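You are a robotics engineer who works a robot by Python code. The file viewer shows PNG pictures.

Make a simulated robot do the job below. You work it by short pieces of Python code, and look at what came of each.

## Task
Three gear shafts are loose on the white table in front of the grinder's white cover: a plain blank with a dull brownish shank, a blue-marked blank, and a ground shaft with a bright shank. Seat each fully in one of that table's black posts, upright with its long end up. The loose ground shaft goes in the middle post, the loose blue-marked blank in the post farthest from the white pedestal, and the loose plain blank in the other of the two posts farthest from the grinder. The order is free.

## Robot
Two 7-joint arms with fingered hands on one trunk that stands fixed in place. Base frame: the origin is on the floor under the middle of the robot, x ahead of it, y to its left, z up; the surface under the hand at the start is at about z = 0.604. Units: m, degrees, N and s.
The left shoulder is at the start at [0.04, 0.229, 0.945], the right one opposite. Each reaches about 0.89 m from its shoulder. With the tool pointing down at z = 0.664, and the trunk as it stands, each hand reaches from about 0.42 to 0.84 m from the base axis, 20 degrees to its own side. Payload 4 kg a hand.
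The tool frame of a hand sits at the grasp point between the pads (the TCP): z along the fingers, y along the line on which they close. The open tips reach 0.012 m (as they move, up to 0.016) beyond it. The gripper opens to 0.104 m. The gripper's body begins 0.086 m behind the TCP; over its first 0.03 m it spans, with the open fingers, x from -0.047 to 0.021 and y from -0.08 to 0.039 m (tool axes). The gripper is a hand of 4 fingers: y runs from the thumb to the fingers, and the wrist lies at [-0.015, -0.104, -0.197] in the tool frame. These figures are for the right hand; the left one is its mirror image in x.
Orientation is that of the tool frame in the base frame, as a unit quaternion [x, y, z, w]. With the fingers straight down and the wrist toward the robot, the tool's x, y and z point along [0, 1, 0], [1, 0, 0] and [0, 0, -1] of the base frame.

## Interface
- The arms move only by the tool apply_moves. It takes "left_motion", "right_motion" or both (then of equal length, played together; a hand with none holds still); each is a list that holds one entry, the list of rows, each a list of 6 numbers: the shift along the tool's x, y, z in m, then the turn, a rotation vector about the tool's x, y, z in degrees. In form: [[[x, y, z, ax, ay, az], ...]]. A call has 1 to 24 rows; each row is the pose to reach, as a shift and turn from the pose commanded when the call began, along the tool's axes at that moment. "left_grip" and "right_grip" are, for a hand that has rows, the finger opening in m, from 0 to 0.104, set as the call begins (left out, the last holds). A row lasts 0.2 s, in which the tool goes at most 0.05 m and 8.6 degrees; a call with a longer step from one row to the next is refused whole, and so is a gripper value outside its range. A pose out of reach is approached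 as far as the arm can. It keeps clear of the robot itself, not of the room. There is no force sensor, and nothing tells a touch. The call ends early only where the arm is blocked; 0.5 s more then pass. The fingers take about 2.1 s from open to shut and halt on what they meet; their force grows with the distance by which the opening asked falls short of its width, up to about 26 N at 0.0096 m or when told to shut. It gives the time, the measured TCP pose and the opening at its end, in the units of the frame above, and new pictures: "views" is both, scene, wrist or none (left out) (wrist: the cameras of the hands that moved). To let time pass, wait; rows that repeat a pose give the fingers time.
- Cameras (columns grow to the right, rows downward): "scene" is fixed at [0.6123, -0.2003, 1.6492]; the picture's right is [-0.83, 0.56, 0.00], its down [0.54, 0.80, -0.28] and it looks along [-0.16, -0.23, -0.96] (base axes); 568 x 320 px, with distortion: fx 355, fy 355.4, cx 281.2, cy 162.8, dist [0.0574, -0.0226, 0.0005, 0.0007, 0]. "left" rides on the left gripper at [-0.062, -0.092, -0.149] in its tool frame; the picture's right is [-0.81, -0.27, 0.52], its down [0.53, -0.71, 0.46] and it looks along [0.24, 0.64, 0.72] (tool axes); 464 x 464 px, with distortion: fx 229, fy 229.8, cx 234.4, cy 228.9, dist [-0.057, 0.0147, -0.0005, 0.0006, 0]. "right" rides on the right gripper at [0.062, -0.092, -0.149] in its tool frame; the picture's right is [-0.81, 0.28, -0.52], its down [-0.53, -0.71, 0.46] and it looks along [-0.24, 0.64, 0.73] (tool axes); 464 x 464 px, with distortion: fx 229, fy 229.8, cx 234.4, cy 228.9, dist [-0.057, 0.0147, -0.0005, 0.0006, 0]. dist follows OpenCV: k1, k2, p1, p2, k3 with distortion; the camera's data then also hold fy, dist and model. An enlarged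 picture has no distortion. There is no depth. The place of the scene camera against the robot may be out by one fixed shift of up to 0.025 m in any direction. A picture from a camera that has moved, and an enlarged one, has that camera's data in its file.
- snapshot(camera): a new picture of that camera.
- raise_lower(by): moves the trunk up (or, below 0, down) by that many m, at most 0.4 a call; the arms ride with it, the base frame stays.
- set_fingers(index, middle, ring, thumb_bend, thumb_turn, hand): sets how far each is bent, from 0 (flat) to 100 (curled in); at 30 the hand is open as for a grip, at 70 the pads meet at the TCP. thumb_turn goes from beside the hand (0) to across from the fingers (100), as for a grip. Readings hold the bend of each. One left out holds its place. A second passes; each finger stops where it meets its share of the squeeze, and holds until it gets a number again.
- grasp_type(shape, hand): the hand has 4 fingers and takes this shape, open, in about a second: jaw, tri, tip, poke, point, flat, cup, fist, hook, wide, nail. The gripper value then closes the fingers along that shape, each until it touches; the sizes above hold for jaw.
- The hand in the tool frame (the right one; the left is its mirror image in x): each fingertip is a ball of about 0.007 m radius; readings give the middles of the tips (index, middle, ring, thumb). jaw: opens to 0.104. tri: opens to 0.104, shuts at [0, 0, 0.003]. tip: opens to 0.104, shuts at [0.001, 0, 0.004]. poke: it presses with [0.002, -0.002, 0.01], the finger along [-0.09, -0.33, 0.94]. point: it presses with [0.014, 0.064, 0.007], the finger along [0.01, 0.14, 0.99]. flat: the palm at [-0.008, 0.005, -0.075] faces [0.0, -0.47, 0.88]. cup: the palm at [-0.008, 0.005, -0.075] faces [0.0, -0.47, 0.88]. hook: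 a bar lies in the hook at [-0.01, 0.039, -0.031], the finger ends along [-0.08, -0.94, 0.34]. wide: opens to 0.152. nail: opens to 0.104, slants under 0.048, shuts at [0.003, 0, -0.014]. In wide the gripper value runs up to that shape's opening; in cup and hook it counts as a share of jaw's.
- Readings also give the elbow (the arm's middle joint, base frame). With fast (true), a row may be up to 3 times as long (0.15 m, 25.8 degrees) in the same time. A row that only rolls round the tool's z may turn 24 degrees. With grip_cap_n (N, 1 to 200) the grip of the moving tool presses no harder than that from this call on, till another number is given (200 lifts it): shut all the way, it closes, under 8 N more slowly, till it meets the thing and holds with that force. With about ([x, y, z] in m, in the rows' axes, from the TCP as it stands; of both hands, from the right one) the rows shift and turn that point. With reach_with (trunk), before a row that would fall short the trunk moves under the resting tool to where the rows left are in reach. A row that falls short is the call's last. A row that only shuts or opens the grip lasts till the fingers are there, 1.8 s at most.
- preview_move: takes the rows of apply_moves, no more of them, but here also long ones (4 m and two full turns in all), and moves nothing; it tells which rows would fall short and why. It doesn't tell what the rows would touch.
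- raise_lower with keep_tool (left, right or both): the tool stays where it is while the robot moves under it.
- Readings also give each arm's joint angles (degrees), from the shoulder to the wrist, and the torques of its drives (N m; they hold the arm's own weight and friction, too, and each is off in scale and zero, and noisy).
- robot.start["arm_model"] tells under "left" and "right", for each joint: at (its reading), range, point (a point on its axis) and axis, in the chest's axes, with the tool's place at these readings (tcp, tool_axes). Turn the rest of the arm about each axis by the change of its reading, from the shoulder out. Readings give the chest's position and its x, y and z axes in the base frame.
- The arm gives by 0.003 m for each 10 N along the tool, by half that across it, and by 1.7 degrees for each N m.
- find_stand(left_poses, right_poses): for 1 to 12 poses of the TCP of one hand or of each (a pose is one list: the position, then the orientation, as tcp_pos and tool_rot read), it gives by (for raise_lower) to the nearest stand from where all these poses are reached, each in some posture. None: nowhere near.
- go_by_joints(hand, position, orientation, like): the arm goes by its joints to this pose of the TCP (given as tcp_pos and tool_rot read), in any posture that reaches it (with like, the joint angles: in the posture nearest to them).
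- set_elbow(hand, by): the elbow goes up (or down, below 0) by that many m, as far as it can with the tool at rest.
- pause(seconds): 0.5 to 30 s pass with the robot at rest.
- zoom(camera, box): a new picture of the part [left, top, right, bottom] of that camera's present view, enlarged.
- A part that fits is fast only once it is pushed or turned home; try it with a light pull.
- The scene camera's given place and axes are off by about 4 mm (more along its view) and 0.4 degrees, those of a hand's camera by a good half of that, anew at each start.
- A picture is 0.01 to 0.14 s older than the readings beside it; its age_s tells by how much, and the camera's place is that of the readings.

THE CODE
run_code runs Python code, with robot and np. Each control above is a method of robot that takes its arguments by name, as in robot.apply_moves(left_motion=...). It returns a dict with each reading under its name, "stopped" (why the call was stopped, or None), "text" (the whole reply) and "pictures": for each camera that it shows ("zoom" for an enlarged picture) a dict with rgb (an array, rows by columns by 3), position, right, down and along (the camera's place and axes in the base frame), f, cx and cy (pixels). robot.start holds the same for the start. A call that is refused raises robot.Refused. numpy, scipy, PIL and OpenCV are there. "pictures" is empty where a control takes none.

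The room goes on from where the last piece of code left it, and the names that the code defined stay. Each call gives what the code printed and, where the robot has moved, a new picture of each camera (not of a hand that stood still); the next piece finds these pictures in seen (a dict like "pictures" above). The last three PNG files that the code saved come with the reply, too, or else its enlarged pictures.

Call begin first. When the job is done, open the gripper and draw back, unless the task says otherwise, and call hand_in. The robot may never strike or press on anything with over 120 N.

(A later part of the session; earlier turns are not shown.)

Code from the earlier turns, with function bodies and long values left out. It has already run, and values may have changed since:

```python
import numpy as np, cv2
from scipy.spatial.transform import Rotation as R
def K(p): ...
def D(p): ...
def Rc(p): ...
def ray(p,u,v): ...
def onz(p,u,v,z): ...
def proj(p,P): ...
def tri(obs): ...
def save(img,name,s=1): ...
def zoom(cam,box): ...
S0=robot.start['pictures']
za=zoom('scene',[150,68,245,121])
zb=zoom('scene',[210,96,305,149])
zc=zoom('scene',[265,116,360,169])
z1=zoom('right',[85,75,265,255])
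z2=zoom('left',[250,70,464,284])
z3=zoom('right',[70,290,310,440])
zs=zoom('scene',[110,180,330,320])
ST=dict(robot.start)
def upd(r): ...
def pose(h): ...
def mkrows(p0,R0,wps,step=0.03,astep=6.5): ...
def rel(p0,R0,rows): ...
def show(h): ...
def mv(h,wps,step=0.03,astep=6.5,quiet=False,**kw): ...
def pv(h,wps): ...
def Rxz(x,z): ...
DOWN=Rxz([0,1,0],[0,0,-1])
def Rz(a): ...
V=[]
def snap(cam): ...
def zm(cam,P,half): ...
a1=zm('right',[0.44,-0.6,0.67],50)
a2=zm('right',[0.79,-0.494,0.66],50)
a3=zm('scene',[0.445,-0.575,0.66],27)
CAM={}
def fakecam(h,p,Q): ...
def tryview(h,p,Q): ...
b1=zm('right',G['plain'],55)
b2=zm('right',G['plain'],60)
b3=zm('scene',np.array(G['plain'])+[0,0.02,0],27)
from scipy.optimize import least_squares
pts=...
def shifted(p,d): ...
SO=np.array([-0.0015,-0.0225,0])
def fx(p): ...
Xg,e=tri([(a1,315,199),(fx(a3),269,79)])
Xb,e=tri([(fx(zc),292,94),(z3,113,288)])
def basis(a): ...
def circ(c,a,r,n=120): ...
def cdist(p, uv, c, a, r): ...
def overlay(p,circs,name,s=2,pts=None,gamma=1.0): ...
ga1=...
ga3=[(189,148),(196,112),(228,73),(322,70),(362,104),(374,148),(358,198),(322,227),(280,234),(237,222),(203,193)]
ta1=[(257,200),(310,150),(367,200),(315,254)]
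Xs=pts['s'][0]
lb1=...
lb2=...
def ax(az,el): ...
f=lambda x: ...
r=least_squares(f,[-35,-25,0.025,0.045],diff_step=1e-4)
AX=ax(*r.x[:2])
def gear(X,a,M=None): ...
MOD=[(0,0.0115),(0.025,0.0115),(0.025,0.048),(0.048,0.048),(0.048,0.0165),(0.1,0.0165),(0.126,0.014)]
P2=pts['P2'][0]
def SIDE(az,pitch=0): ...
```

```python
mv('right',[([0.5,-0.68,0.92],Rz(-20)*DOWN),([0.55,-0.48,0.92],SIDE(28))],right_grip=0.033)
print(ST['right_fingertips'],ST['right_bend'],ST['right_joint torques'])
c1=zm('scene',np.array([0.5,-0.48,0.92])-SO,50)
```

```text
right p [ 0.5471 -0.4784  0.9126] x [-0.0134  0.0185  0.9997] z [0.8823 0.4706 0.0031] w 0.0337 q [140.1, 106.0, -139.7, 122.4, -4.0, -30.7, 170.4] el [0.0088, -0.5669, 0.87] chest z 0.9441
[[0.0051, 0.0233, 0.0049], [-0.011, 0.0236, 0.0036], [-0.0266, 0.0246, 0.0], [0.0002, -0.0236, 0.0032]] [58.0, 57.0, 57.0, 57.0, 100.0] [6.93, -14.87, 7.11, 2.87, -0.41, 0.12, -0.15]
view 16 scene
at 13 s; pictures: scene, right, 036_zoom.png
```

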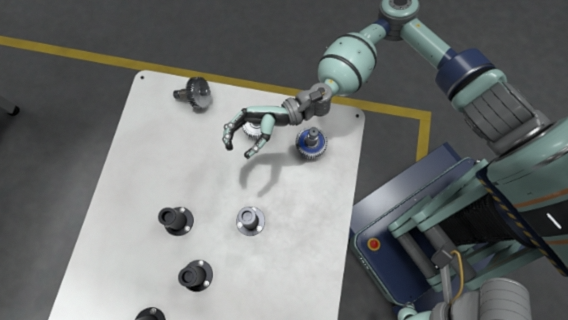

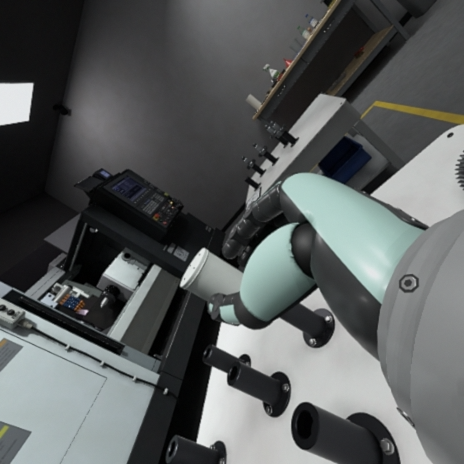

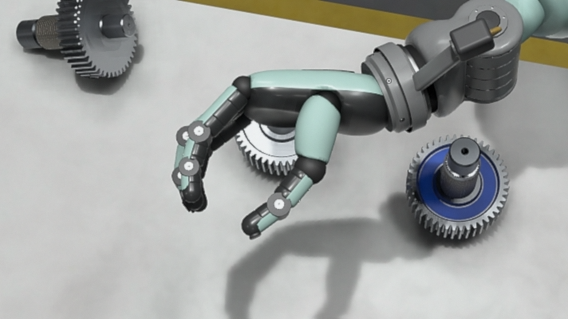

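```python
AM=robot.start['arm_model']
def chest(dz=0):
    A=np.array(ST['chest axes'],float).T; return np.array(ST['chest position'],float)+[0,0,dz],A
def fk(h,q,dz=0):
    m=AM[h];Rm=np.eye(3);t=np.zeros(3);P=[];Ax=[]
    for i in range(7):
        p=np.array(m['point'][i]);a=np.array(m['axis'][i]);a=a/np.linalg.norm(a)
        P.append(Rm@p+t);Ax.append(Rm@a)
        Ri=R.from_rotvec(a*np.radians(q[i]-m['at'][i])).as_matrix()
        t=Rm@(p-Ri@p)+t;Rm=Rm@Ri
    c,A=chest(dz)
    tcp=A@(Rm@np.array(m['tcp'])+t)+c;M=A@Rm@np.array(m['tool_axes']).T
    return tcp,R.from_matrix(M),np.array([A@p+c for p in P]),np.array([A@a for a in Ax])
t,Q,P,A_=fk('right',ST['right_joint angles']);print(t,pose('right')[0],np.degrees((Q.inv()*pose('right')[1]).magnitude()));print(P)
def ik(h,p,Q,q0,dz=0,w=1e-5):
    rg=np.array(AM[h]['range'],float);q0=np.clip(np.array(q0,float),rg[:,0]+1.01,rg[:,1]-1.01)
    def f(q):
        t,Rq,_,_=fk(h,q,dz);return np.r_[t-np.array(p),0.2*(Q.inv()*Rq).as_rotvec(),w*(q-q0)]
    r=least_squares(f,q0,bounds=(rg[:,0]+1,rg[:,1]-1),max_nfev=60,x_scale=30);return r.x,np.linalg.norm(r.fun[:6])
def margin(h,q):
    rg=np.array(AM[h]['range']);return float(np.min(np.minimum(q-rg[:,0],rg[:,1]-q)))
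def iks(h,p,Q,dz=0,n=14,seed=0):
    rs=np.random.RandomState(seed);rg=np.array(AM[h]['range']);out=[]
    for i in range(n):
        q,e=ik(h,p,Q,rs.uniform(rg[:,0]*0.8,rg[:,1]*0.8),dz)
        if e<0.002: out.append(q)
    out.sort(key=lambda q:-margin(h,q))
    for q in out[:6]: print('  ',q.round(0),'m',round(margin(h,q)),'el',fk(h,q,dz)[2][3].round(3))
    if not out: print('   none')
    return out
import time;t0=time.time()
print('ground side 28');iks('right',[0.437,-0.613,0.69],SIDE(28))
print('P3 side 0');iks('right',[0.817,-0.331,0.78],SIDE(0))
print('P2 side 0');iks('right',[0.789,-0.493,0.78],SIDE(0))
print(time.time()-t0)
```

```text
[ 0.5347 -0.4775  0.9191] [ 0.5471 -0.4784  0.9126] 0.766620529407084
[[ 0.0394 -0.1579  0.9444]
 [ 0.0394 -0.2289  0.9444]
 [ 0.0211 -0.3283  0.9225]
 [ 0.0085 -0.5655  0.8712]
 [ 0.1133 -0.5563  0.876 ]
 [ 0.3119 -0.4781  0.8981]
 [ 0.3663 -0.4868  0.8998]]
ground side 28
   [ -6.  95. -55.  92. -78. -61. -93.] m 52 el [ 0.057 -0.574  0.948]
   [-10.  95. -51.  92. -77. -61. -93.] m 52 el [ 0.06  -0.574  0.949]
   [  6.  12.  65.  92.  79. -58.  19.] m 35 el [ 0.087 -0.329  0.617]
   [ 31.   6.  88.  92.  58. -84.   8.] m 29 el [ 0.215 -0.297  0.654]
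   [-47.  60.  24.  93.  63.  24.  94.] m 19 el [-0.06  -0.534  0.814]
   [-48.  61.  24.  93.  65.  25.  92.] m 18 el [-0.058 -0.536  0.819]
P3 side 0
   [ 48.  12. -25.  58. 124.  52. -13.] m 35 el [ 0.31  -0.289  0.738]
   [  79.   27. -104.   58.   -6.  -70. -158.] m 14 el [ 0.353 -0.357  0.877]
   [ 47.  -9.  18.  58. -89. -29. 156.] m 14 el [ 0.308 -0.183  0.731]
   [ 45.  -2.   2.  58. -76. -38. 158.] m 14 el [ 0.306 -0.221  0.724]
   [ 46.   4.  -8.  58. -68. -43. 161.] m 11 el [ 0.306 -0.247  0.725]
   [ 48. -13.  26.  58.  83.  25. -23.] m 10 el [ 0.31  -0.164  0.739]
P2 side 0
   [ 43.  12.  10.  60. 123.  26. -34.] m 35 el [ 0.289 -0.306  0.718]
   [ 43.  11.  13.  60. 122.  24. -36.] m 34 el [ 0.291 -0.298  0.718]
   [ 43.  10.  14.  60. 122.  24. -36.] m 33 el [ 0.292 -0.297  0.718]
   [  82.   43. -110.   60.   -9.  -57. -150.] m 22 el [ 0.308 -0.441  0.896]
   [ 51.  37. -44.  60. 145.  47.  -0.] m 19 el [ 0.277 -0.42   0.781]
   [ 52.  -5.  47.  60. -47.  -7.  99.] m 18 el [ 0.325 -0.219  0.749]
7.816483974456787
at 13 s; pictures: none, as the robot has not moved
```

```python
q0=[-6,95,-55,92,-78,-61,-93]
def ike(h,p,Q,q0,dz=0,qn=None,w=3e-5):
    rg=np.array(AM[h]['range'],float);mid=rg.mean(1);hw=(rg[:,1]-rg[:,0])/2
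    q0=np.clip(np.array(q0,float),rg[:,0]+1.01,rg[:,1]-1.01)
    def f(q):
        t,Rq,_,_=fk(h,q,dz);return np.r_[t-np.array(p),0.2*(Q.inv()*Rq).as_rotvec(),0.004*((q-mid)/hw)**3]
    r=least_squares(f,q0,bounds=(rg[:,0]+1,rg[:,1]-1),max_nfev=60,x_scale=30);return r.x,np.linalg.norm(r.fun[:6])
for dz in(0,0.08):
  print('dz',dz)
  for n,p,azs in [('gr',[0.437,-0.613,0.69],(0,28,50)),('blue',[0.335,-0.469,0.69],(0,28,50)),('P3',[0.817,-0.331,0.78],(0,15,28,50)),('P2',[0.789,-0.493,0.78],(0,28,50)),('P1',[0.62,-0.375,0.78],(0,28,50))]:
    for az in azs:
        q,e=ike('right',p,SIDE(az),q0,dz); P=fk('right',q,dz)[2]
        print(n,az,q.round(0),'e %.3f'%e,'m',round(margin('right',q)),'el',P[3].round(2),'wr',P[5].round(2))
overlay(a1,gear([Xg[0],Xg[1],Xg[2]-0.126],np.array([0,0,1.])),'o1.png')
```

```text
dz 0
gr 0 [   6.   91.  -59.  108.  -42.  -74. -127.] e 0.000 m 36 el [ 0.06 -0.57  0.93] wr [ 0.24 -0.51  0.67]
gr 28 [  5.  94. -64.  92. -79. -59. -94.] e 0.000 m 52 el [ 0.05 -0.57  0.94] wr [ 0.21 -0.61  0.67]
gr 50 [   9.   88.  -63.   71. -117.  -61.  -61.] e 0.000 m 47 el [ 0.06 -0.57  0.91] wr [ 0.23 -0.7   0.67]
blue 0 [  -7.   87.  -62.  134.  -51. -103. -139.] e 0.000 m 10 el [ 0.05 -0.57  0.9 ] wr [ 0.14 -0.36  0.67]
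blue 28 [   4.   99.  -81.  123.  -75.  -82. -117.] e 0.000 m 21 el [ 0.04 -0.57  0.97] wr [ 0.11 -0.47  0.67]
blue 50 [  4. 101. -78. 110. -99. -73. -96.] e 0.000 m 34 el [ 0.04 -0.57  0.98] wr [ 0.13 -0.55  0.67]
P3 0 [  82.   26. -110.   58.   -2.  -71. -155.] e 0.000 m 17 el [ 0.36 -0.35  0.89] wr [ 0.62 -0.23  0.76]
P3 15 [  82.   34. -110.   65.  -13.  -56. -150.] e 0.000 m 22 el [ 0.34 -0.4   0.89] wr [ 0.6  -0.28  0.76]
P3 28 [  80.   40. -106.   64.  -28.  -40. -142.] e 0.000 m 30 el [ 0.32 -0.43  0.89] wr [ 0.59 -0.33  0.76]
P3 50 [  48.   23.   -9.   49.  -86.   23. -161.] e 0.000 m 11 el [ 0.3  -0.36  0.75] wr [ 0.61 -0.41  0.77]
P2 0 [  80.   43. -107.   60.  -11.  -57. -151.] e 0.000 m 21 el [ 0.31 -0.44  0.89] wr [ 0.59 -0.39  0.76]
P2 28 [  70.   51.  -87.   54.  -58.  -21. -122.] e 0.000 m 50 el [ 0.26 -0.48  0.86] wr [ 0.57 -0.49  0.76]
P2 50 [  54.   29.   10.   34.  -90.   40. -171.] e 0.017 m 1 el [ 0.3  -0.4   0.79] wr [ 0.57 -0.56  0.78]
P1 0 [  78.   57. -107.  111.  -15.  -95. -158.] e 0.000 m 14 el [ 0.25 -0.5   0.89] wr [ 0.42 -0.27  0.76]
P1 28 [  69.   72.  -97.  111.  -33.  -55. -152.] e 0.000 m 20 el [ 0.16 -0.55  0.89] wr [ 0.4  -0.38  0.76]
P1 50 [  49.   75.  -71.   99.  -72.  -22. -120.] e 0.000 m 45 el [ 0.13 -0.55  0.88] wr [ 0.41 -0.46  0.76]
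dz 0.08
gr 0 [   6.   79.  -62.   95.  -49.  -73. -124.] e 0.000 m 42 el [ 0.06 -0.56  0.93] wr [ 0.24 -0.51  0.67]
gr 28 [  2.  81. -61.  79. -86. -59. -92.] e 0.000 m 56 el [ 0.06 -0.57  0.95] wr [ 0.21 -0.61  0.67]
gr 50 [  22.   76.  -80.   55. -117.  -68.  -60.] e 0.000 m 47 el [ 0.09 -0.56  0.92] wr [ 0.23 -0.7   0.67]
blue 0 [ -22.   72.  -46.  119.  -60.  -95. -140.] e 0.000 m 20 el [ 0.01 -0.55  0.9 ] wr [ 0.14 -0.36  0.67]
blue 28 [  -8.   85.  -69.  110.  -78.  -81. -116.] e 0.000 m 34 el [ 0.04 -0.57  0.97] wr [ 0.11 -0.47  0.67]
blue 50 [  -4.   88.  -71.   97. -102.  -73.  -96.] e 0.000 m 42 el [ 0.05 -0.57  0.98] wr [ 0.13 -0.55  0.67]
P3 0 [  70.   20. -102.   43.  -13.  -65. -151.] e 0.000 m 21 el [ 0.35 -0.32  0.9 ] wr [ 0.62 -0.23  0.76]
P3 15 [  70.   29. -102.   52.  -24.  -53. -144.] e 0.000 m 28 el [ 0.33 -0.37  0.91] wr [ 0.6  -0.28  0.76]
P3 28 [  67.   34.  -95.   52.  -43.  -38. -135.] e 0.000 m 37 el [ 0.32 -0.4   0.9 ] wr [ 0.59 -0.33  0.76]
P3 50 [  45.   16.    3.   44.  -90.   25. -171.] e 0.017 m 1 el [ 0.3  -0.33  0.81] wr [ 0.6  -0.41  0.78]
P2 0 [  67.   37.  -96.   46.  -22.  -53. -145.] e 0.000 m 27 el [ 0.31 -0.41  0.91] wr [ 0.59 -0.39  0.76]
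P2 28 [ 58.  42. -74.  38. -89. -22. -99.] e 0.000 m 36 el [ 0.28 -0.44  0.89] wr [ 0.57 -0.49  0.76]
P2 50 [  48.   27.   11.   36.  -90.   36. -171.] e 0.040 m 1 el [ 0.28 -0.39  0.84] wr [ 0.56 -0.55  0.8 ]
P1 0 [  63.   53.  -99.  102.  -23.  -92. -154.] e 0.000 m 18 el [ 0.24 -0.49  0.91] wr [ 0.42 -0.27  0.76]
P1 28 [  55.   66.  -92.  101.  -45.  -56. -144.] e 0.000 m 28 el [ 0.18 -0.53  0.93] wr [ 0.4  -0.38  0.76]
P1 50 [  34.   68.  -62.   90.  -90.  -26. -109.] e 0.000 m 54 el [ 0.14 -0.54  0.9 ] wr [ 0.41 -0.46  0.76]
at 13 s; pictures: o1.png
```

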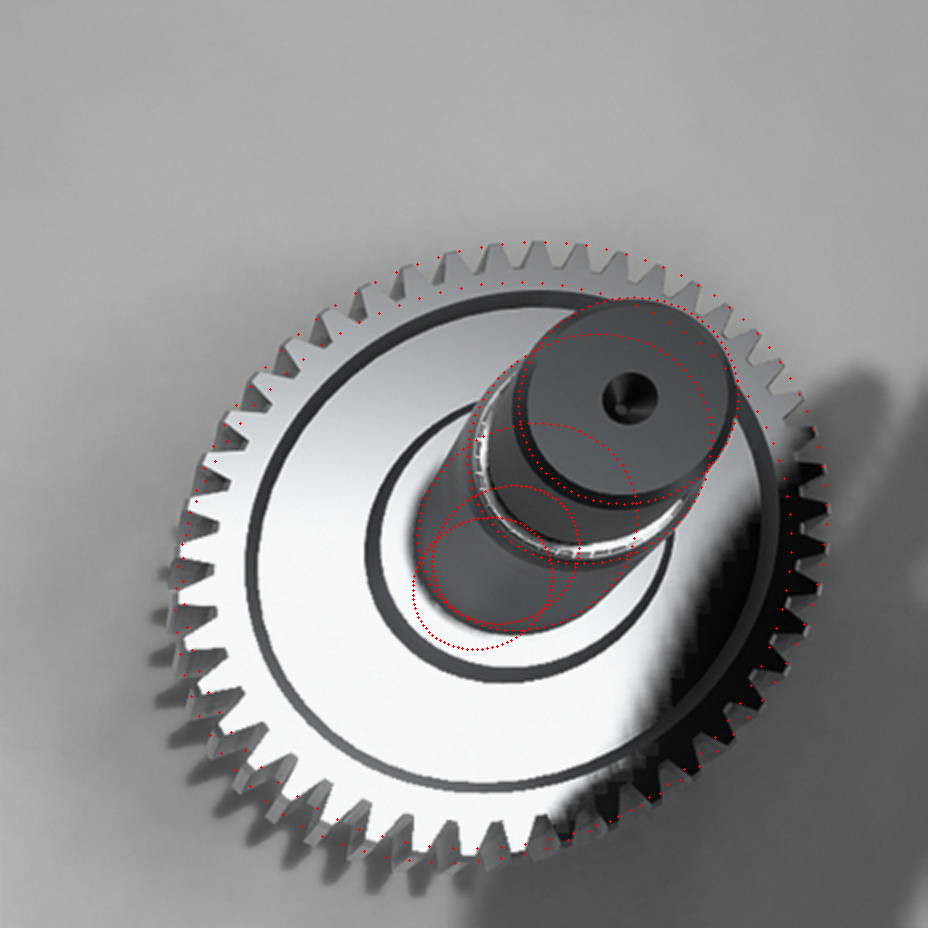

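```python
q,e=ike('right',[0.47,-0.58,0.92],SIDE(28),[5,94,-64,92,-79,-59,-94]);print(q,e)
r=upd(robot.go_by_joints(hand='right',position=[0.47,-0.58,0.92],orientation=SIDE(28).as_quat().tolist(),like=[float(x) for x in q]))
print(r['stopped']);show('right');print(ST['right_joint torques'])
```

```text
[  36.9874  116.919   -64.5814  114.2484  -61.8275  -31.0505 -104.4609] 3.633476492495824e-05
None
right p [ 0.4704 -0.5797  0.9198] x [ 0.0024 -0.0038  1.    ] z [ 0.8838  0.4679 -0.0003] w 0.0337 q [38.3, 119.2, -66.4, 115.9, -63.2, -31.9, -102.4] el [-0.0397, -0.5437, 1.0635] chest z 0.9448
[3.71, 11.35, 5.82, -1.14, -0.11, -1.04, -0.16]
at 21 s; pictures: scene, right
```

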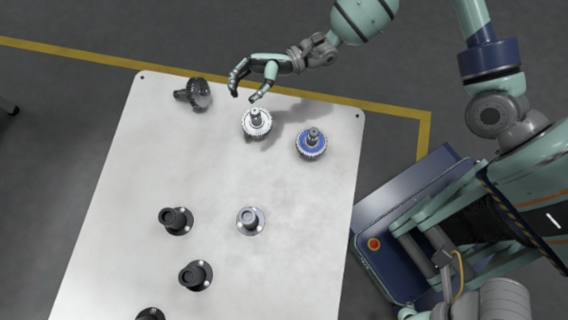

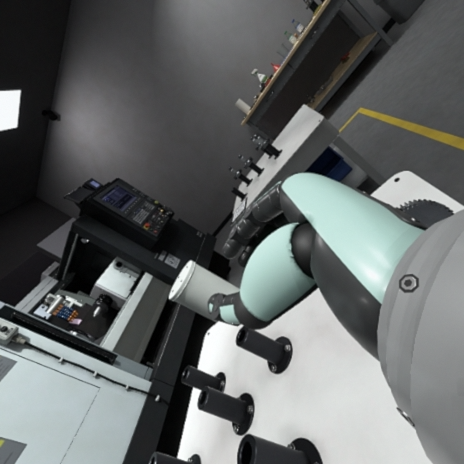

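```python
def lookpose(h,C,T,uv,roll):
    c,M=CAM[h];p=S0[h]
    dc=np.array([(uv[0]-p['cx'])/p['f'],(uv[1]-p['cy'])/p['f'],1]);dc/=np.linalg.norm(dc);dt=M.T@dc
    d=np.array(T,float)-np.array(C);d/=np.linalg.norm(d)
    Q,_=R.align_vectors([d,[0,0,-1]],[dt,[0,0,1]],weights=[1e4,1])
    Q=R.from_rotvec(d*np.radians(roll))*Q
    return np.array(C)-Q.apply(c),Q
HP=np.array([[x,y,z] for x in(-0.047,0.024) for y in(-0.07,0.075) for z in(-0.129,0.011)])
def handpts(h,p,Q):
    H=HP.copy();W=np.array([[-0.015,-0.104,-0.197]])
    if h=='left':H[:,0]*=-1;W[:,0]*=-1
    return p+Q.apply(H),p+Q.apply(W)[0]
for C,T in [([0.58,0.0,0.80],[0.75,-0.40,0.72]),([0.45,-0.02,0.80],[0.44,-0.61,0.68])]:
  for uv in[(360,170),(300,90)]:
    for roll in(-90,-60,-30,0,30,60,90):
        p,Q=lookpose('left',C,T,uv,roll);H,W=handpts('left',p,Q)
        q,e=ike('left',p,Q,ST['left_joint angles'])
        print(uv,roll,'tcp',p.round(2),'minz %.2f'%H[:,2].min(),'wr',W.round(2),q.round(0),'e%.3f'%e,'m',round(margin('left',q)),'el',fk('left',q)[2][3].round(2))
```

```text
(360, 170) -90 tcp [ 0.58 -0.14  0.68] minz 0.60 wr [0.55 0.07 0.75] [ 51.  13. -58.  73.  86. -41.  69.] e0.000 m 36 el [0.31 0.28 0.74]
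(360, 170) -60 tcp [ 0.63 -0.12  0.66] minz 0.61 wr [0.58 0.08 0.76] [ 55.  12. -59.  66.  84. -37.  42.] e0.000 m 35 el [0.33 0.28 0.76]
(360, 170) -30 tcp [ 0.68 -0.1   0.68] minz 0.62 wr [0.6  0.09 0.78] [ 59.  11. -60.  60.  83. -30.  15.] e0.000 m 34 el [0.34 0.27 0.78]
(360, 170) 0 tcp [ 0.72 -0.09  0.72] minz 0.66 wr [0.61 0.08 0.81] [ 63.  11. -60.  59.  83. -24. -12.] e0.000 m 34 el [0.35 0.27 0.8 ]
(360, 170) 30 tcp [ 0.74 -0.09  0.77] minz 0.71 wr [0.61 0.08 0.84] [ 65.  11. -60.  62.  84. -18. -39.] e0.000 m 34 el [0.36 0.27 0.81]
(360, 170) 60 tcp [ 0.73 -0.11  0.83] minz 0.76 wr [0.59 0.06 0.86] [ 76.  16. -81.  69. -19.   2.  54.] e0.000 m 39 el [0.37 0.29 0.87]
(360, 170) 90 tcp [ 0.69 -0.13  0.87] minz 0.82 wr [0.56 0.05 0.87] [ 71.  16. -72.  76. -44.   5.  45.] e0.000 m 39 el [0.36 0.3  0.84]
(300, 90) -90 tcp [ 0.54 -0.14  0.69] minz 0.62 wr [0.58 0.07 0.74] [ 50.   7. -50.  63. 103. -59.  37.] e0.000 m 30 el [0.32 0.25 0.74]
(300, 90) -60 tcp [ 0.59 -0.12  0.66] minz 0.60 wr [0.61 0.08 0.76] [ 57.   7. -55.  55.  97. -57.  15.] e0.000 m 30 el [0.34 0.25 0.77]
(300, 90) -30 tcp [ 0.65 -0.09  0.65] minz 0.61 wr [0.62 0.08 0.8 ] [ 63.   7. -60.  51.  89. -50.  -4.] e0.000 m 30 el [0.36 0.25 0.8 ]
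(300, 90) 0 tcp [ 0.7  -0.07  0.68] minz 0.64 wr [0.62 0.07 0.83] [ 68.   9. -65.  54.  79. -41. -16.] e0.000 m 32 el [0.36 0.25 0.83]
(300, 90) 30 tcp [ 0.74 -0.07  0.74] minz 0.69 wr [0.61 0.06 0.86] [ 71.  11. -69.  62.  61. -31. -20.] e0.000 m 34 el [0.37 0.27 0.85]
(300, 90) 60 tcp [ 0.75 -0.08  0.8 ] minz 0.75 wr [0.58 0.04 0.88] [ 71.  13. -69.  71.  34. -25. -20.] e0.000 m 36 el [0.37 0.28 0.84]
(300, 90) 90 tcp [ 0.73 -0.1   0.86] minz 0.83 wr [0.54 0.03 0.88] [ 69.  14. -69.  80.   5. -20. -20.] e0.000 m 37 el [0.36 0.28 0.83]
(360, 170) -90 tcp [ 0.39 -0.15  0.68] minz 0.59 wr [0.45 0.06 0.75] [ 43.  20. -61.  97.  89. -53.  65.] e0.000 m 43 el [0.28 0.32 0.71]
(360, 170) -60 tcp [ 0.45 -0.14  0.66] minz 0.60 wr [0.48 0.05 0.76] [ 47.  18. -61.  91.  85. -48.  38.] e0.000 m 41 el [0.29 0.31 0.72]
(360, 170) -30 tcp [ 0.5  -0.15  0.68] minz 0.62 wr [0.5  0.05 0.78] [ 51.  16. -61.  86.  84. -42.  12.] e0.000 m 39 el [0.31 0.3  0.74]
(360, 170) 0 tcp [ 0.54 -0.16  0.72] minz 0.66 wr [0.51 0.04 0.81] [ 54.  15. -61.  86.  84. -34. -14.] e0.000 m 38 el [0.32 0.29 0.76]
(360, 170) 30 tcp [ 0.56 -0.17  0.77] minz 0.71 wr [0.51 0.04 0.84] [ 56.  15. -60.  89.  86. -29. -41.] e0.000 m 38 el [0.33 0.29 0.77]
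(360, 170) 60 tcp [ 0.54 -0.18  0.82] minz 0.76 wr [0.48 0.03 0.86] [ 76.  21. -85.  95. -32.   5.  69.] e0.000 m 44 el [0.36 0.33 0.87]
(360, 170) 90 tcp [ 0.5  -0.19  0.86] minz 0.82 wr [0.45 0.03 0.87] [ 67.  21. -74. 102. -57.  12.  58.] e0.000 m 42 el [0.35 0.33 0.82]
(300, 90) -90 tcp [ 0.35 -0.13  0.69] minz 0.61 wr [0.48 0.05 0.74] [ 43.  16. -59.  89. 107. -67.  40.] e0.000 m 39 el [0.28 0.3  0.71]
(300, 90) -60 tcp [ 0.41 -0.13  0.65] minz 0.59 wr [0.51 0.04 0.76] [ 51.  15. -64.  83. 100. -64.  17.] e0.000 m 38 el [0.31 0.29 0.74]
(300, 90) -30 tcp [ 0.47 -0.13  0.65] minz 0.61 wr [0.52 0.03 0.8 ] [ 57.  14. -66.  81.  90. -57.  -2.] e0.000 m 37 el [0.33 0.29 0.77]
(300, 90) 0 tcp [ 0.53 -0.13  0.68] minz 0.64 wr [0.52 0.03 0.83] [ 62.  15. -68.  84.  80. -48. -16.] e0.000 m 38 el [0.35 0.29 0.79]
(300, 90) 30 tcp [ 0.57 -0.15  0.73] minz 0.69 wr [0.5  0.02 0.87] [ 65.  16. -69.  90.  65. -39. -27.] e0.000 m 39 el [0.35 0.3  0.81]
(300, 90) 60 tcp [ 0.57 -0.16  0.8 ] minz 0.75 wr [0.46 0.02 0.88] [ 64.  17. -69.  99.  48. -30. -35.] e0.000 m 40 el [0.35 0.3  0.81]
(300, 90) 90 tcp [ 0.54 -0.17  0.86] minz 0.82 wr [0.43 0.02 0.88] [ 62.  19. -68. 107.  31. -21. -47.] e0.000 m 37 el [0.34 0.31 0.8 ]
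at 21 s; pictures: none, as the robot has not moved
```

```python
p,Q=lookpose('left',[0.45,0.0,0.80],[0.44,-0.61,0.68],(360,170),35)
q,e=ike('left',p,Q,[56,15,-60,89,86,-29,-41]);print(q,e)
r=upd(robot.go_by_joints(hand='left',position=p.tolist(),orientation=Q.as_quat().tolist(),like=[float(x) for x in q]));show('left')
mv('right',([Xg[0],Xg[1],0.82],SIDE(28)),right_grip=0.08)
d1=zm('left',[0.42,-0.58,0.70],45)
```

```text
[ 53.8129  16.593  -56.0781  91.4907  87.1414 -30.5155 -48.2737] 1.3049429114393555e-05
left p [ 0.5582 -0.1492  0.7808] x [0.9346 0.2173 0.2817] z [ 0.3537 -0.6529 -0.6698] w 0.1036 q [63.4, 22.0, -69.6, 94.4, 93.2, -19.6, -44.3] el [0.341, 0.329, 0.803] chest z 0.9454
right p [ 0.4378 -0.6156  0.8213] x [-0.0058  0.      1.    ] z [0.8836 0.4682 0.0052] w 0.0794 q [35.3, 112.1, -80.7, 107.4, -78.2, -46.8, -92.5] el [-0.0144, -0.559, 1.0315] chest z 0.9454
view 18 left
at 26 s; pictures: scene, right, left, 043_zoom.png
```

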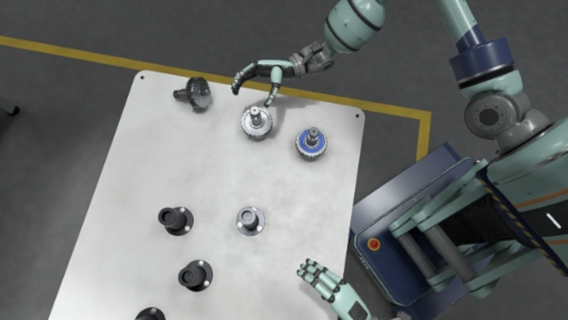

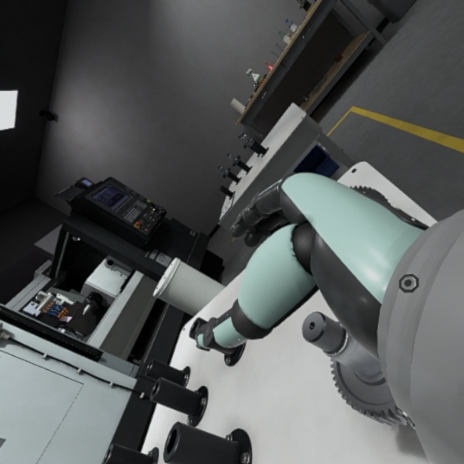

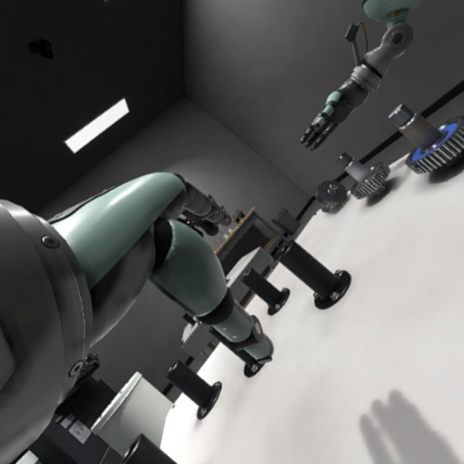

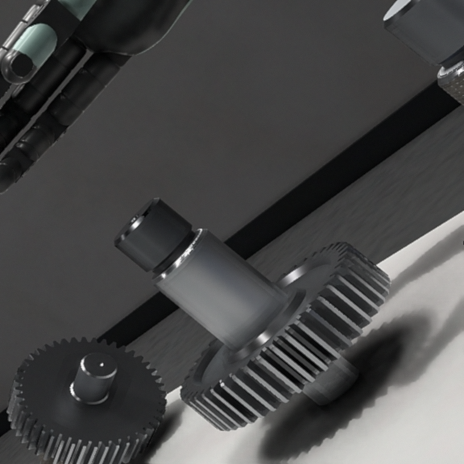

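```python
def level(p,T,f=None,size=(640,640)):
    o=np.array(p['position'],float);al=np.array(T,float)-o;al/=np.linalg.norm(al)
    rt=np.cross(al,[0,0,1.]);rt/=np.linalg.norm(rt);dn=np.cross(al,rt)
    f=f or p['f']*1.5;W,H=size
    q=dict(position=o,right=rt,down=dn,along=al,f=f,cx=W/2,cy=H/2,cam=p.get('cam'))
    u,v=np.meshgrid(np.arange(W),np.arange(H));d=((u-W/2)/f)[...,None]*rt+((v-H/2)/f)[...,None]*dn+al
    m=proj(p,o+d.reshape(-1,3)).reshape(H,W,2).astype(np.float32)
    q['rgb']=cv2.remap(np.ascontiguousarray(p['rgb']),m[...,0],m[...,1],cv2.INTER_CUBIC);return q
d2=zm('right',Xg,39)
d3=zm('left',[0.335,-0.469,0.68],45)
overlay(level(d1,[Xg[0],Xg[1],0.66],2600),gear([Xg[0],Xg[1],Xg[2]-0.126],np.array([0,0,1.])),'o1.png',s=1)
overlay(d2,gear([Xg[0],Xg[1],Xg[2]-0.126],np.array([0,0,1.])),'o2.png',s=1)
overlay(level(d3,[Xb[0],Xb[1],0.66],2200),gear([Xb[0],Xb[1],Xg[2]-0.126],np.array([0,0,1.])),'o3.png',s=1)
```

```text
view 20 right
view 22 left
at 26 s; pictures: o1.png, o2.png, o3.png
```

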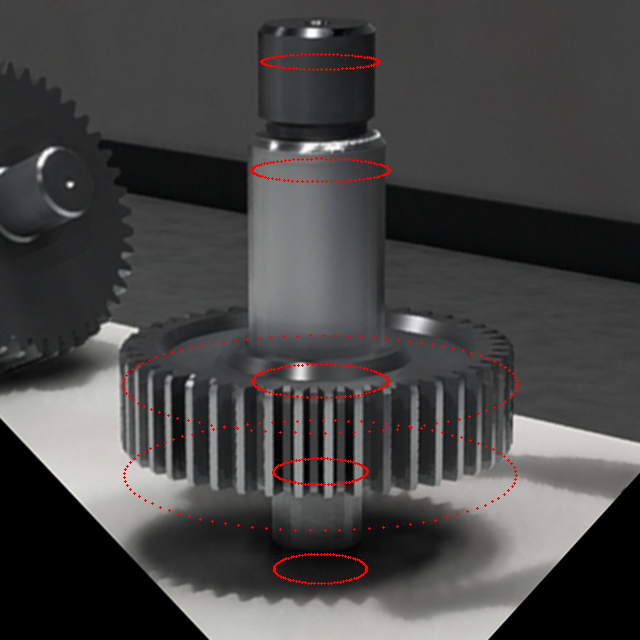

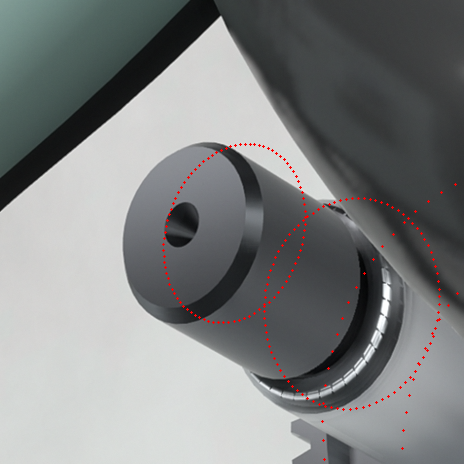

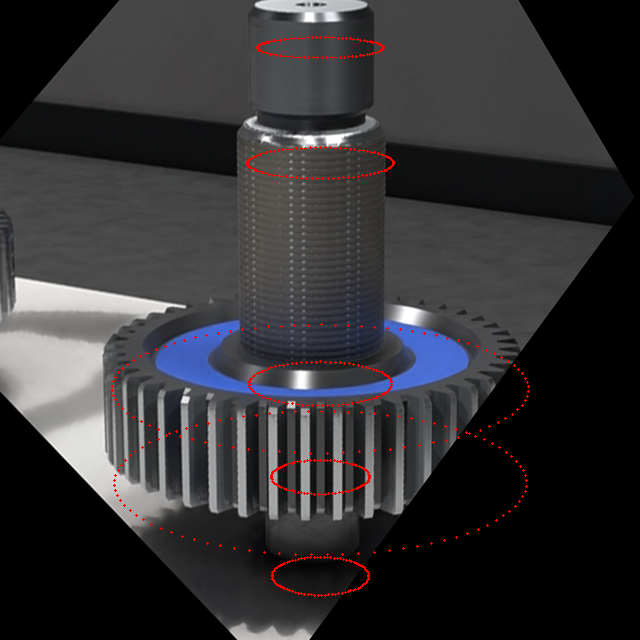

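```python
for i,v in enumerate(V):
    if v['cam']!='scene':
        tp,tR=v['tcp'];M=Rc(v)@tR.as_matrix()
        print(i,v['cam'],tR.inv().apply(np.array(v['position'])-tp),R.from_matrix(M@CAM[v['cam']][1].T).as_rotvec(degrees=True).round(2))
for z in(z1,z3): z['cam']='right'
z2['cam']='left'
for z in(za,zb,zc,zs): z['cam']='scene'
e1=zm('left',[0.62,-0.375,0.66],45)
e2=zm('left',[0.79,-0.493,0.66],39)
e3=zm('right',[0.817,-0.331,0.68],50)
```

```text
1 right [ 0.0621 -0.092  -0.1502] [0. 0. 0.]
2 left [-0.0611 -0.0918 -0.1492] [-0. -0.  0.]
3 right [ 0.0618 -0.0923 -0.1477] [-0.2  -0.25 -0.25]
4 right [ 0.0618 -0.0923 -0.1477] [-0.2  -0.25 -0.25]
5 right [ 0.0618 -0.0923 -0.1477] [-0.2  -0.25 -0.25]
6 right [ 0.0618 -0.0923 -0.1477] [-0.2  -0.25 -0.25]
9 right [ 0.062  -0.0922 -0.1475] [-0.11 -0.08 -0.09]
10 right [ 0.062  -0.0922 -0.1475] [-0.11 -0.08 -0.09]
11 right [ 0.0629 -0.0917 -0.1487] [-0.06 -0.16 -0.13]
12 right [ 0.0629 -0.0917 -0.1487] [-0.06 -0.16 -0.13]
17 left [-0.0627 -0.0912 -0.1501] [ 0.35  0.02 -0.06]
18 left [-0.0627 -0.0912 -0.1501] [ 0.35  0.02 -0.06]
19 right [ 0.0615 -0.093  -0.1473] [ 0.   -0.13 -0.03]
20 right [ 0.0615 -0.093  -0.1473] [ 0.   -0.13 -0.03]
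21 left [-0.0627 -0.0912 -0.1501] [ 0.35  0.02 -0.06]
22 left [-0.0627 -0.0912 -0.1501] [ 0.35  0.02 -0.06]
view 24 left
view 26 left
view 28 right
at 26 s; pictures: 050_zoom.png, 052_zoom.png, 054_zoom.png
```

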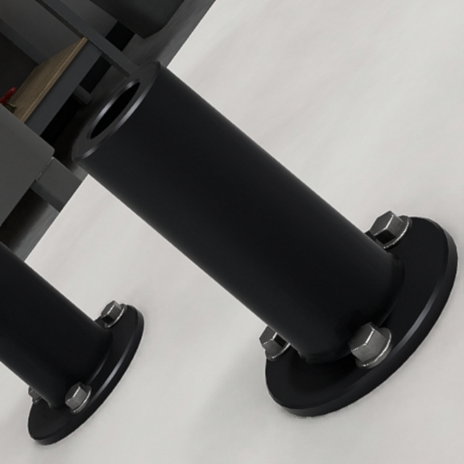

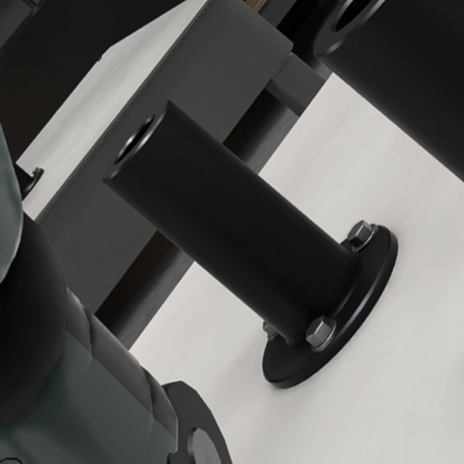

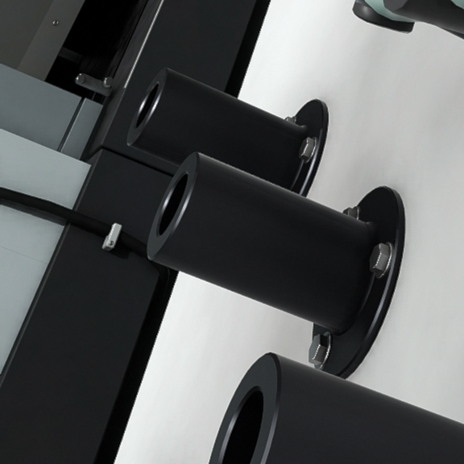

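```python
OBS=dict(
 gr=[(a1,315,199),(a3,269,79),(d2,182,224),(d1,138,221)],
 blue=[(zc,292,94),(z3,113,288)],
 pl=[(b1,183,320),(b2,299,351),(b3,358,123),(d1,102,363),(z3,399,220)],
 P1=[(z1,198,371),(zs,344,81),(e1,115,110)],
 P2=[(z1,370,321),(z2,426,64),(zs,161,83),(a2,246,128),(e2,135,140)],
 P3=[(z1,254,219),(z2,244,155),(zs,209,220),(e3,173,205)],
 P4=[(z1,288,133),(z2,137,115),(e3,148,106)],
 P5=[(z1,111,58),(z2,45,234)],
 hole=[(z1,359,144),(z2,109,81)],
)
CAL={c:np.zeros(6) for c in('left','right','scene')}
def cal(p,C=None):
    x=(C or CAL)[p['cam']];M=Rc(p);q=dict(p)
    q['position']=np.array(p['position'])+M.T@x[:3]
    M2=R.from_rotvec(x[3:]).as_matrix()@M;q['right'],q['down'],q['along']=M2
    return q
def BA():
    global CAL,PT
    names=list(OBS);X0=np.array([tri([(fx(p),u,v) for p,u,v in OBS[n]])[0] for n in names])
    cs=('left','right','scene')
    def res(x,pr=False):
        C={c:x[6*i:6*i+6] for i,c in enumerate(cs)};X=x[18:].reshape(-1,3);out=[]
        for n,P in zip(names,X):
            rr=[]
            for p,u,v in OBS[n]:
                q=cal(p,C);d=np.linalg.norm(P-q['position']);e=(proj(q,P)[0]-[u,v])
                sig=np.hypot(1.0,0.0003*p['f']/d);out+=list(e/sig);rr.append((e*d/p['f']*1000).round(1).tolist())
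            if pr:print(n,P,rr)
        for c in cs:
            out+=list(C[c][:3]/(0.015 if c=='scene' else 0.0025))+list(C[c][3:]/np.radians(0.4 if c=='scene' else 0.25))
        out.append((X[names.index('hole')][2]-0.604)/0.002)
        zs_=np.array([X[names.index(n)][2] for n in('P1','P2','P3','P4','P5')]);out+=list((zs_-zs_.mean())/0.0003)
        out.append((X[names.index('gr')][2]-X[names.index('blue')][2])/0.0005)
        return np.array(out)
    r=least_squares(res,np.r_[np.zeros(18),X0.ravel()],x_scale=0.002,loss='soft_l1');res(r.x,True)
    CAL={c:r.x[6*i:6*i+6] for i,c in enumerate(cs)};PT=dict(zip(names,r.x[18:].reshape(-1,3)))
    for c in cs:print(c,CAL[c][:3]*1000,np.degrees(CAL[c][3:]))
BA()
```

```text
gr [ 0.4365 -0.6121  0.731 ] [[0.0, -0.1], [0.2, -0.0], [0.1, 0.0], [-0.3, -0.1]]
blue [ 0.335  -0.4668  0.731 ] [[-0.4, -0.1], [-1.2, 0.1]]
pl [ 0.5076 -0.7702  0.6668] [[0.6, -0.6], [-0.0, 0.5], [0.0, -0.1], [0.3, 0.3], [-1.7, 2.0]]
P1 [ 0.6129 -0.3754  0.7183] [[0.8, -0.2], [0.3, 1.3], [0.2, -0.0]]
P2 [ 0.7873 -0.4921  0.7182] [[0.6, -0.2], [0.2, -1.8], [-0.6, -0.6], [-0.7, 0.4], [-0.2, 0.0]]
P3 [ 0.815  -0.3301  0.7183] [[0.5, -0.2], [0.1, 1.8], [0.9, 0.4], [-0.1, -0.3]]
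P4 [ 0.9816 -0.2951  0.7183] [[-0.4, 0.7], [-0.4, 0.5], [-0.2, -0.3]]
P5 [ 0.8935 -0.1138  0.7183] [[-0.4, 0.3], [-0.2, -0.6]]
hole [ 1.2625 -0.3623  0.6038] [[-0.4, -0.1], [0.2, -0.5]]
left [-0.9407 -0.0698 -3.3579] [0.0365 0.0315 0.0917]
right [ 3.1333 -1.7885 -0.4751] [ 0.0113  0.3695 -0.1368]
scene [ -5.7306 -13.7127  -0.5177] [-0.4083  0.2437  0.2287]
at 26 s; pictures: none, as the robot has not moved
```

```python
def nudge(h,d=(0,0,0),rv=(0,0,0),about=None,step=0.01,astep=3,hold=0,quiet=False,**kw):
    p,Q=pose(h);dR=R.from_rotvec(rv,degrees=True)
    c=p if about is None else np.array(about,float)
    n=max(1,int(np.ceil(max(np.linalg.norm(d)/step,np.linalg.norm(rv)/astep))))
    rows=[]
    for i in range(1,n+1):
        Ri=R.from_rotvec(np.array(rv,float)*i/n,degrees=True);rows.append((c+Ri.apply(p-c)+np.array(d,float)*i/n,Ri*Q))
    rows+=[rows[-1]]*hold
    r=upd(robot.apply_moves(**{h+'_motion':[rel(p,Q,rows)]},**kw))
    if r['stopped']:print('STOPPED',r['stopped'])
    if not quiet:show(h)
    return r
UP=np.array([0,0,1.])
g=PT['gr']
mv('right',([g[0],g[1],0.75],SIDE(28)),step=0.02)
mv('right',([g[0],g[1],0.71],SIDE(28)),step=0.01)
f1=zm('left',[0.41,-0.61,0.69],55)
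f2=zm('scene',np.array([g[0],g[1],0.69])-SO,40)
save(level(cal(f1),[0.41,-0.61,0.69],1800)['rgb'],'o1.png');save(f2['rgb'],'o2.png',1.5)
```

```text
right p [ 0.4333 -0.6128  0.7489] x [-0.      0.0058  1.    ] z [ 0.8802  0.4745 -0.0028] w 0.0795 q [32.1, 103.6, -85.7, 101.2, -80.0, -54.5, -93.7] el [0.0146, -0.5698, 0.9884] chest z 0.9454
right p [ 0.4374 -0.6109  0.7101] x [ 0.0034 -0.0021  1.    ] z [ 0.883   0.4694 -0.0021] w 0.0795 q [30.6, 98.2, -87.1, 97.0, -79.7, -57.3, -94.3] el [0.0321, -0.5746, 0.9625] chest z 0.9454
view 30 left
view 32 scene
at 29 s; pictures: scene, right, o1.png, o2.png
```

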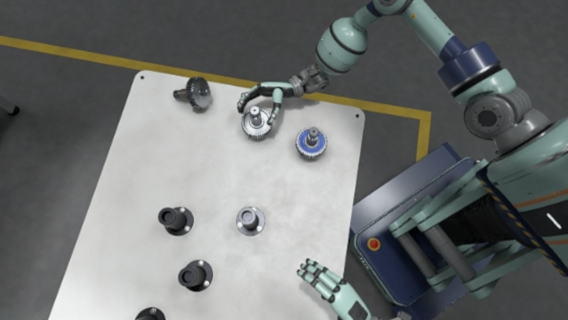

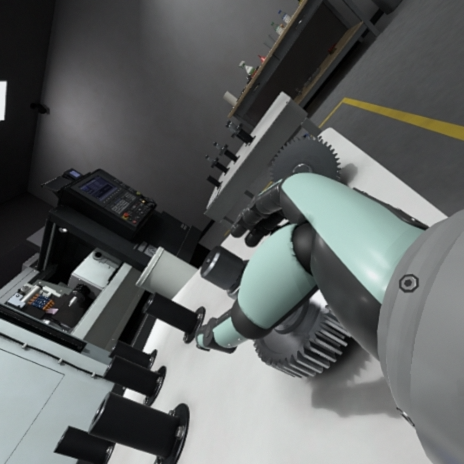

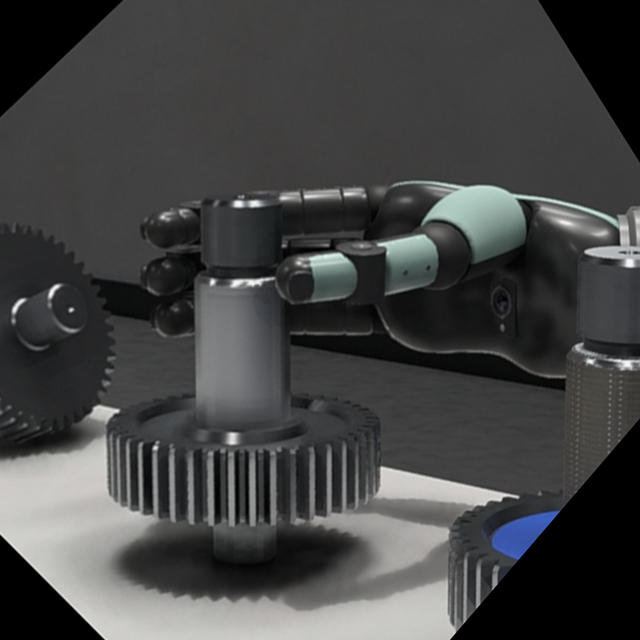

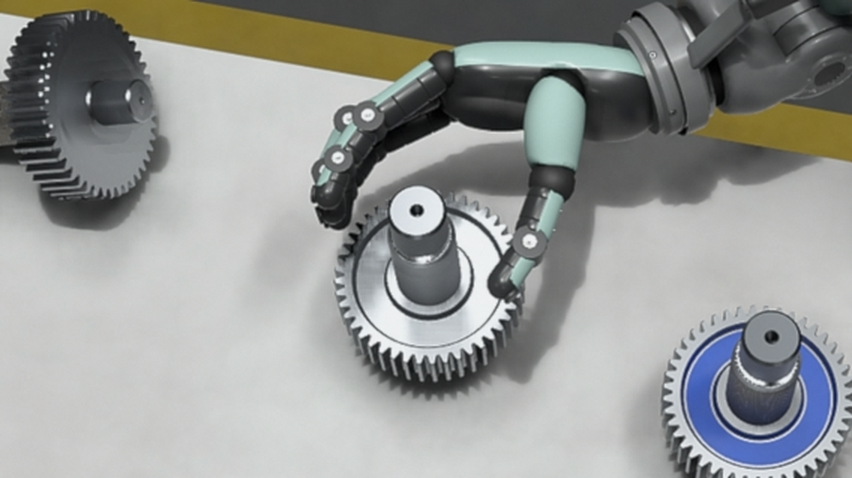

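```python
p,Q=pose('right');nudge('right',[g[0]-p[0],g[1]-p[1],0.694-p[2]],step=0.006,hold=5,right_grip=0.046)
def tips(h): p,Q=pose(h);return p+Q.apply(ST[h+'_fingertips'])
print(tips('right'),ST['right_joint torques'])
f1=zm('left',[0.43,-0.61,0.69],45)
f2=zm('scene',np.array([g[0],g[1],0.69])-SO,27)
save(level(cal(f1),[0.43,-0.61,0.68],2200)['rgb'],'o1.png');overlay(cal(f2),gear(g-UP*0.127,UP)[-2:],'o2.png',pts=tips('right'))
```

```text
right p [ 0.4382 -0.6108  0.6949] x [ 0.0034 -0.0021  1.    ] z [ 0.883   0.4694 -0.0021] w 0.0457 q [29.8, 96.0, -87.7, 94.9, -80.0, -58.7, -94.2] el [0.0372, -0.5749, 0.953] chest z 0.9454
[[ 0.456  -0.6352  0.7003]
 [ 0.456  -0.6355  0.6836]
 [ 0.4534 -0.6375  0.6683]
 [ 0.4264 -0.5827  0.6944]] [5.28, 15.6, 3.99, -0.37, -0.04, -0.98, -0.28]
view 34 left
view 36 scene
at 31 s; pictures: scene, right, o1.png, o2.png
```

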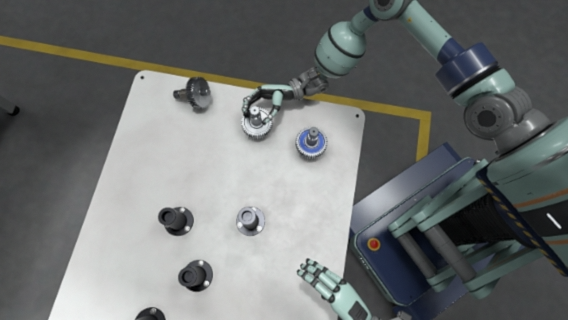

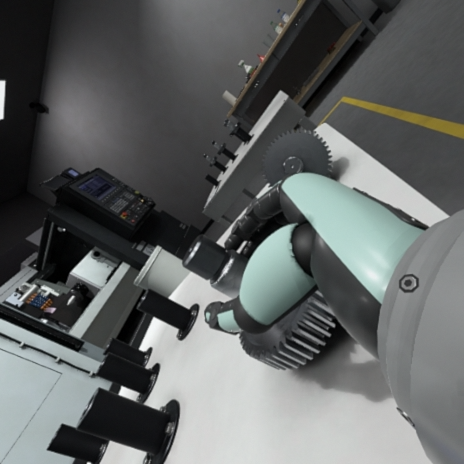

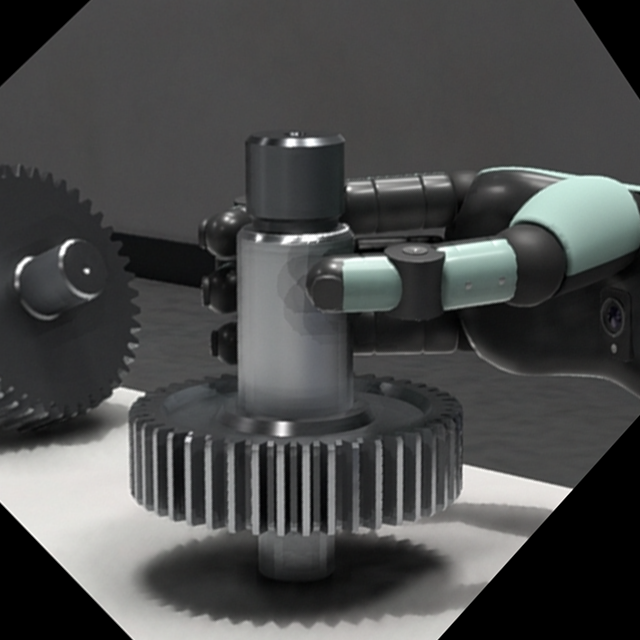

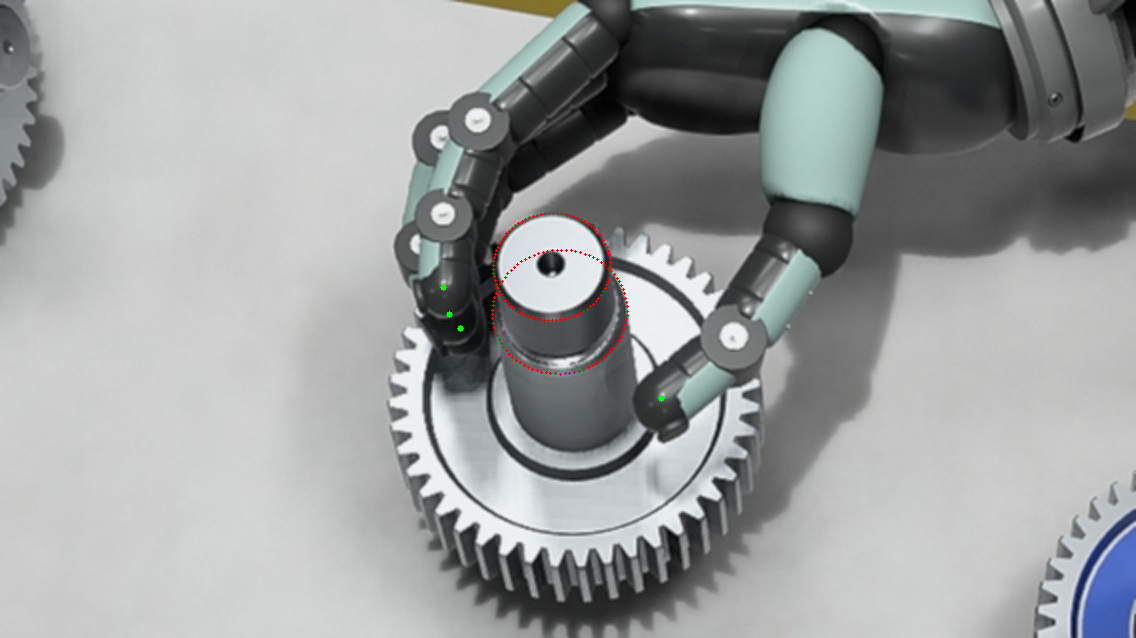

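```python
zd=pose('right')[1].apply([0,0,1]);nudge('right',-0.003*zd+[0,0,-0.0015])
r=nudge('right',hold=8,right_grip=0.0,grip_cap_n=5);print(ST['right_fingertips'],ST['right_bend'])
r=nudge('right',hold=5,right_grip=0.0,grip_cap_n=200);print(ST['right_fingertips'],ST['right_bend'],ST['right_joint torques'])
def look2(T,half=45,f=2200,circs=None,sc=27):
    f1=zm('left',T,half);f2=zm('scene',np.array(T)-SO,sc)
    L=level(cal(f1),T,f);overlay(L,circs or [],'o1.png',s=1);overlay(cal(f2),circs or [],'o2.png',s=1.5)
    return L,cal(f2)
L,Sx=look2([0.43,-0.61,0.68],circs=gear(g-UP*0.127,UP))
```

```text
right p [ 0.4362 -0.6122  0.6938] x [ 0.0031 -0.0007  1.    ] z [ 0.8823  0.4706 -0.0024] w 0.0457 q [29.5, 96.0, -87.9, 94.6, -80.2, -59.1, -93.7] el [0.0372, -0.5749, 0.953] chest z 0.9454
right p [ 0.4365 -0.6124  0.6936] x [ 0.0031 -0.0007  1.    ] z [ 0.8823  0.4706 -0.0024] w 0.0275 q [29.5, 95.9, -87.9, 94.5, -80.2, -59.2, -93.7] el [0.0372, -0.5749, 0.953] chest z 0.9454
[[0.0057, 0.0208, 0.0035], [-0.0107, 0.0208, 0.0041], [-0.0281, 0.0217, 0.0001], [-0.0003, -0.0219, 0.0034]] [59.0, 59.0, 59.0, 59.0, 100.0]
right p [ 0.4364 -0.6107  0.6932] x [0.0021 0.0034 1.    ] z [ 0.883   0.4694 -0.0034] w 0.0228 q [29.5, 95.8, -87.9, 94.5, -80.2, -59.3, -94.0] el [0.0424, -0.5763, 0.9509] chest z 0.9454
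[[0.0049, 0.0205, 0.0042], [-0.0111, 0.02, 0.0037], [-0.027, 0.0212, 0.0003], [0.0005, -0.0215, 0.0032]] [60.0, 60.0, 60.0, 60.0, 100.0] [4.11, 14.03, 3.73, 0.17, -0.28, -0.88, -0.16]
view 38 left
view 40 scene
at 35 s; pictures: scene, right, o1.png, o2.png
```

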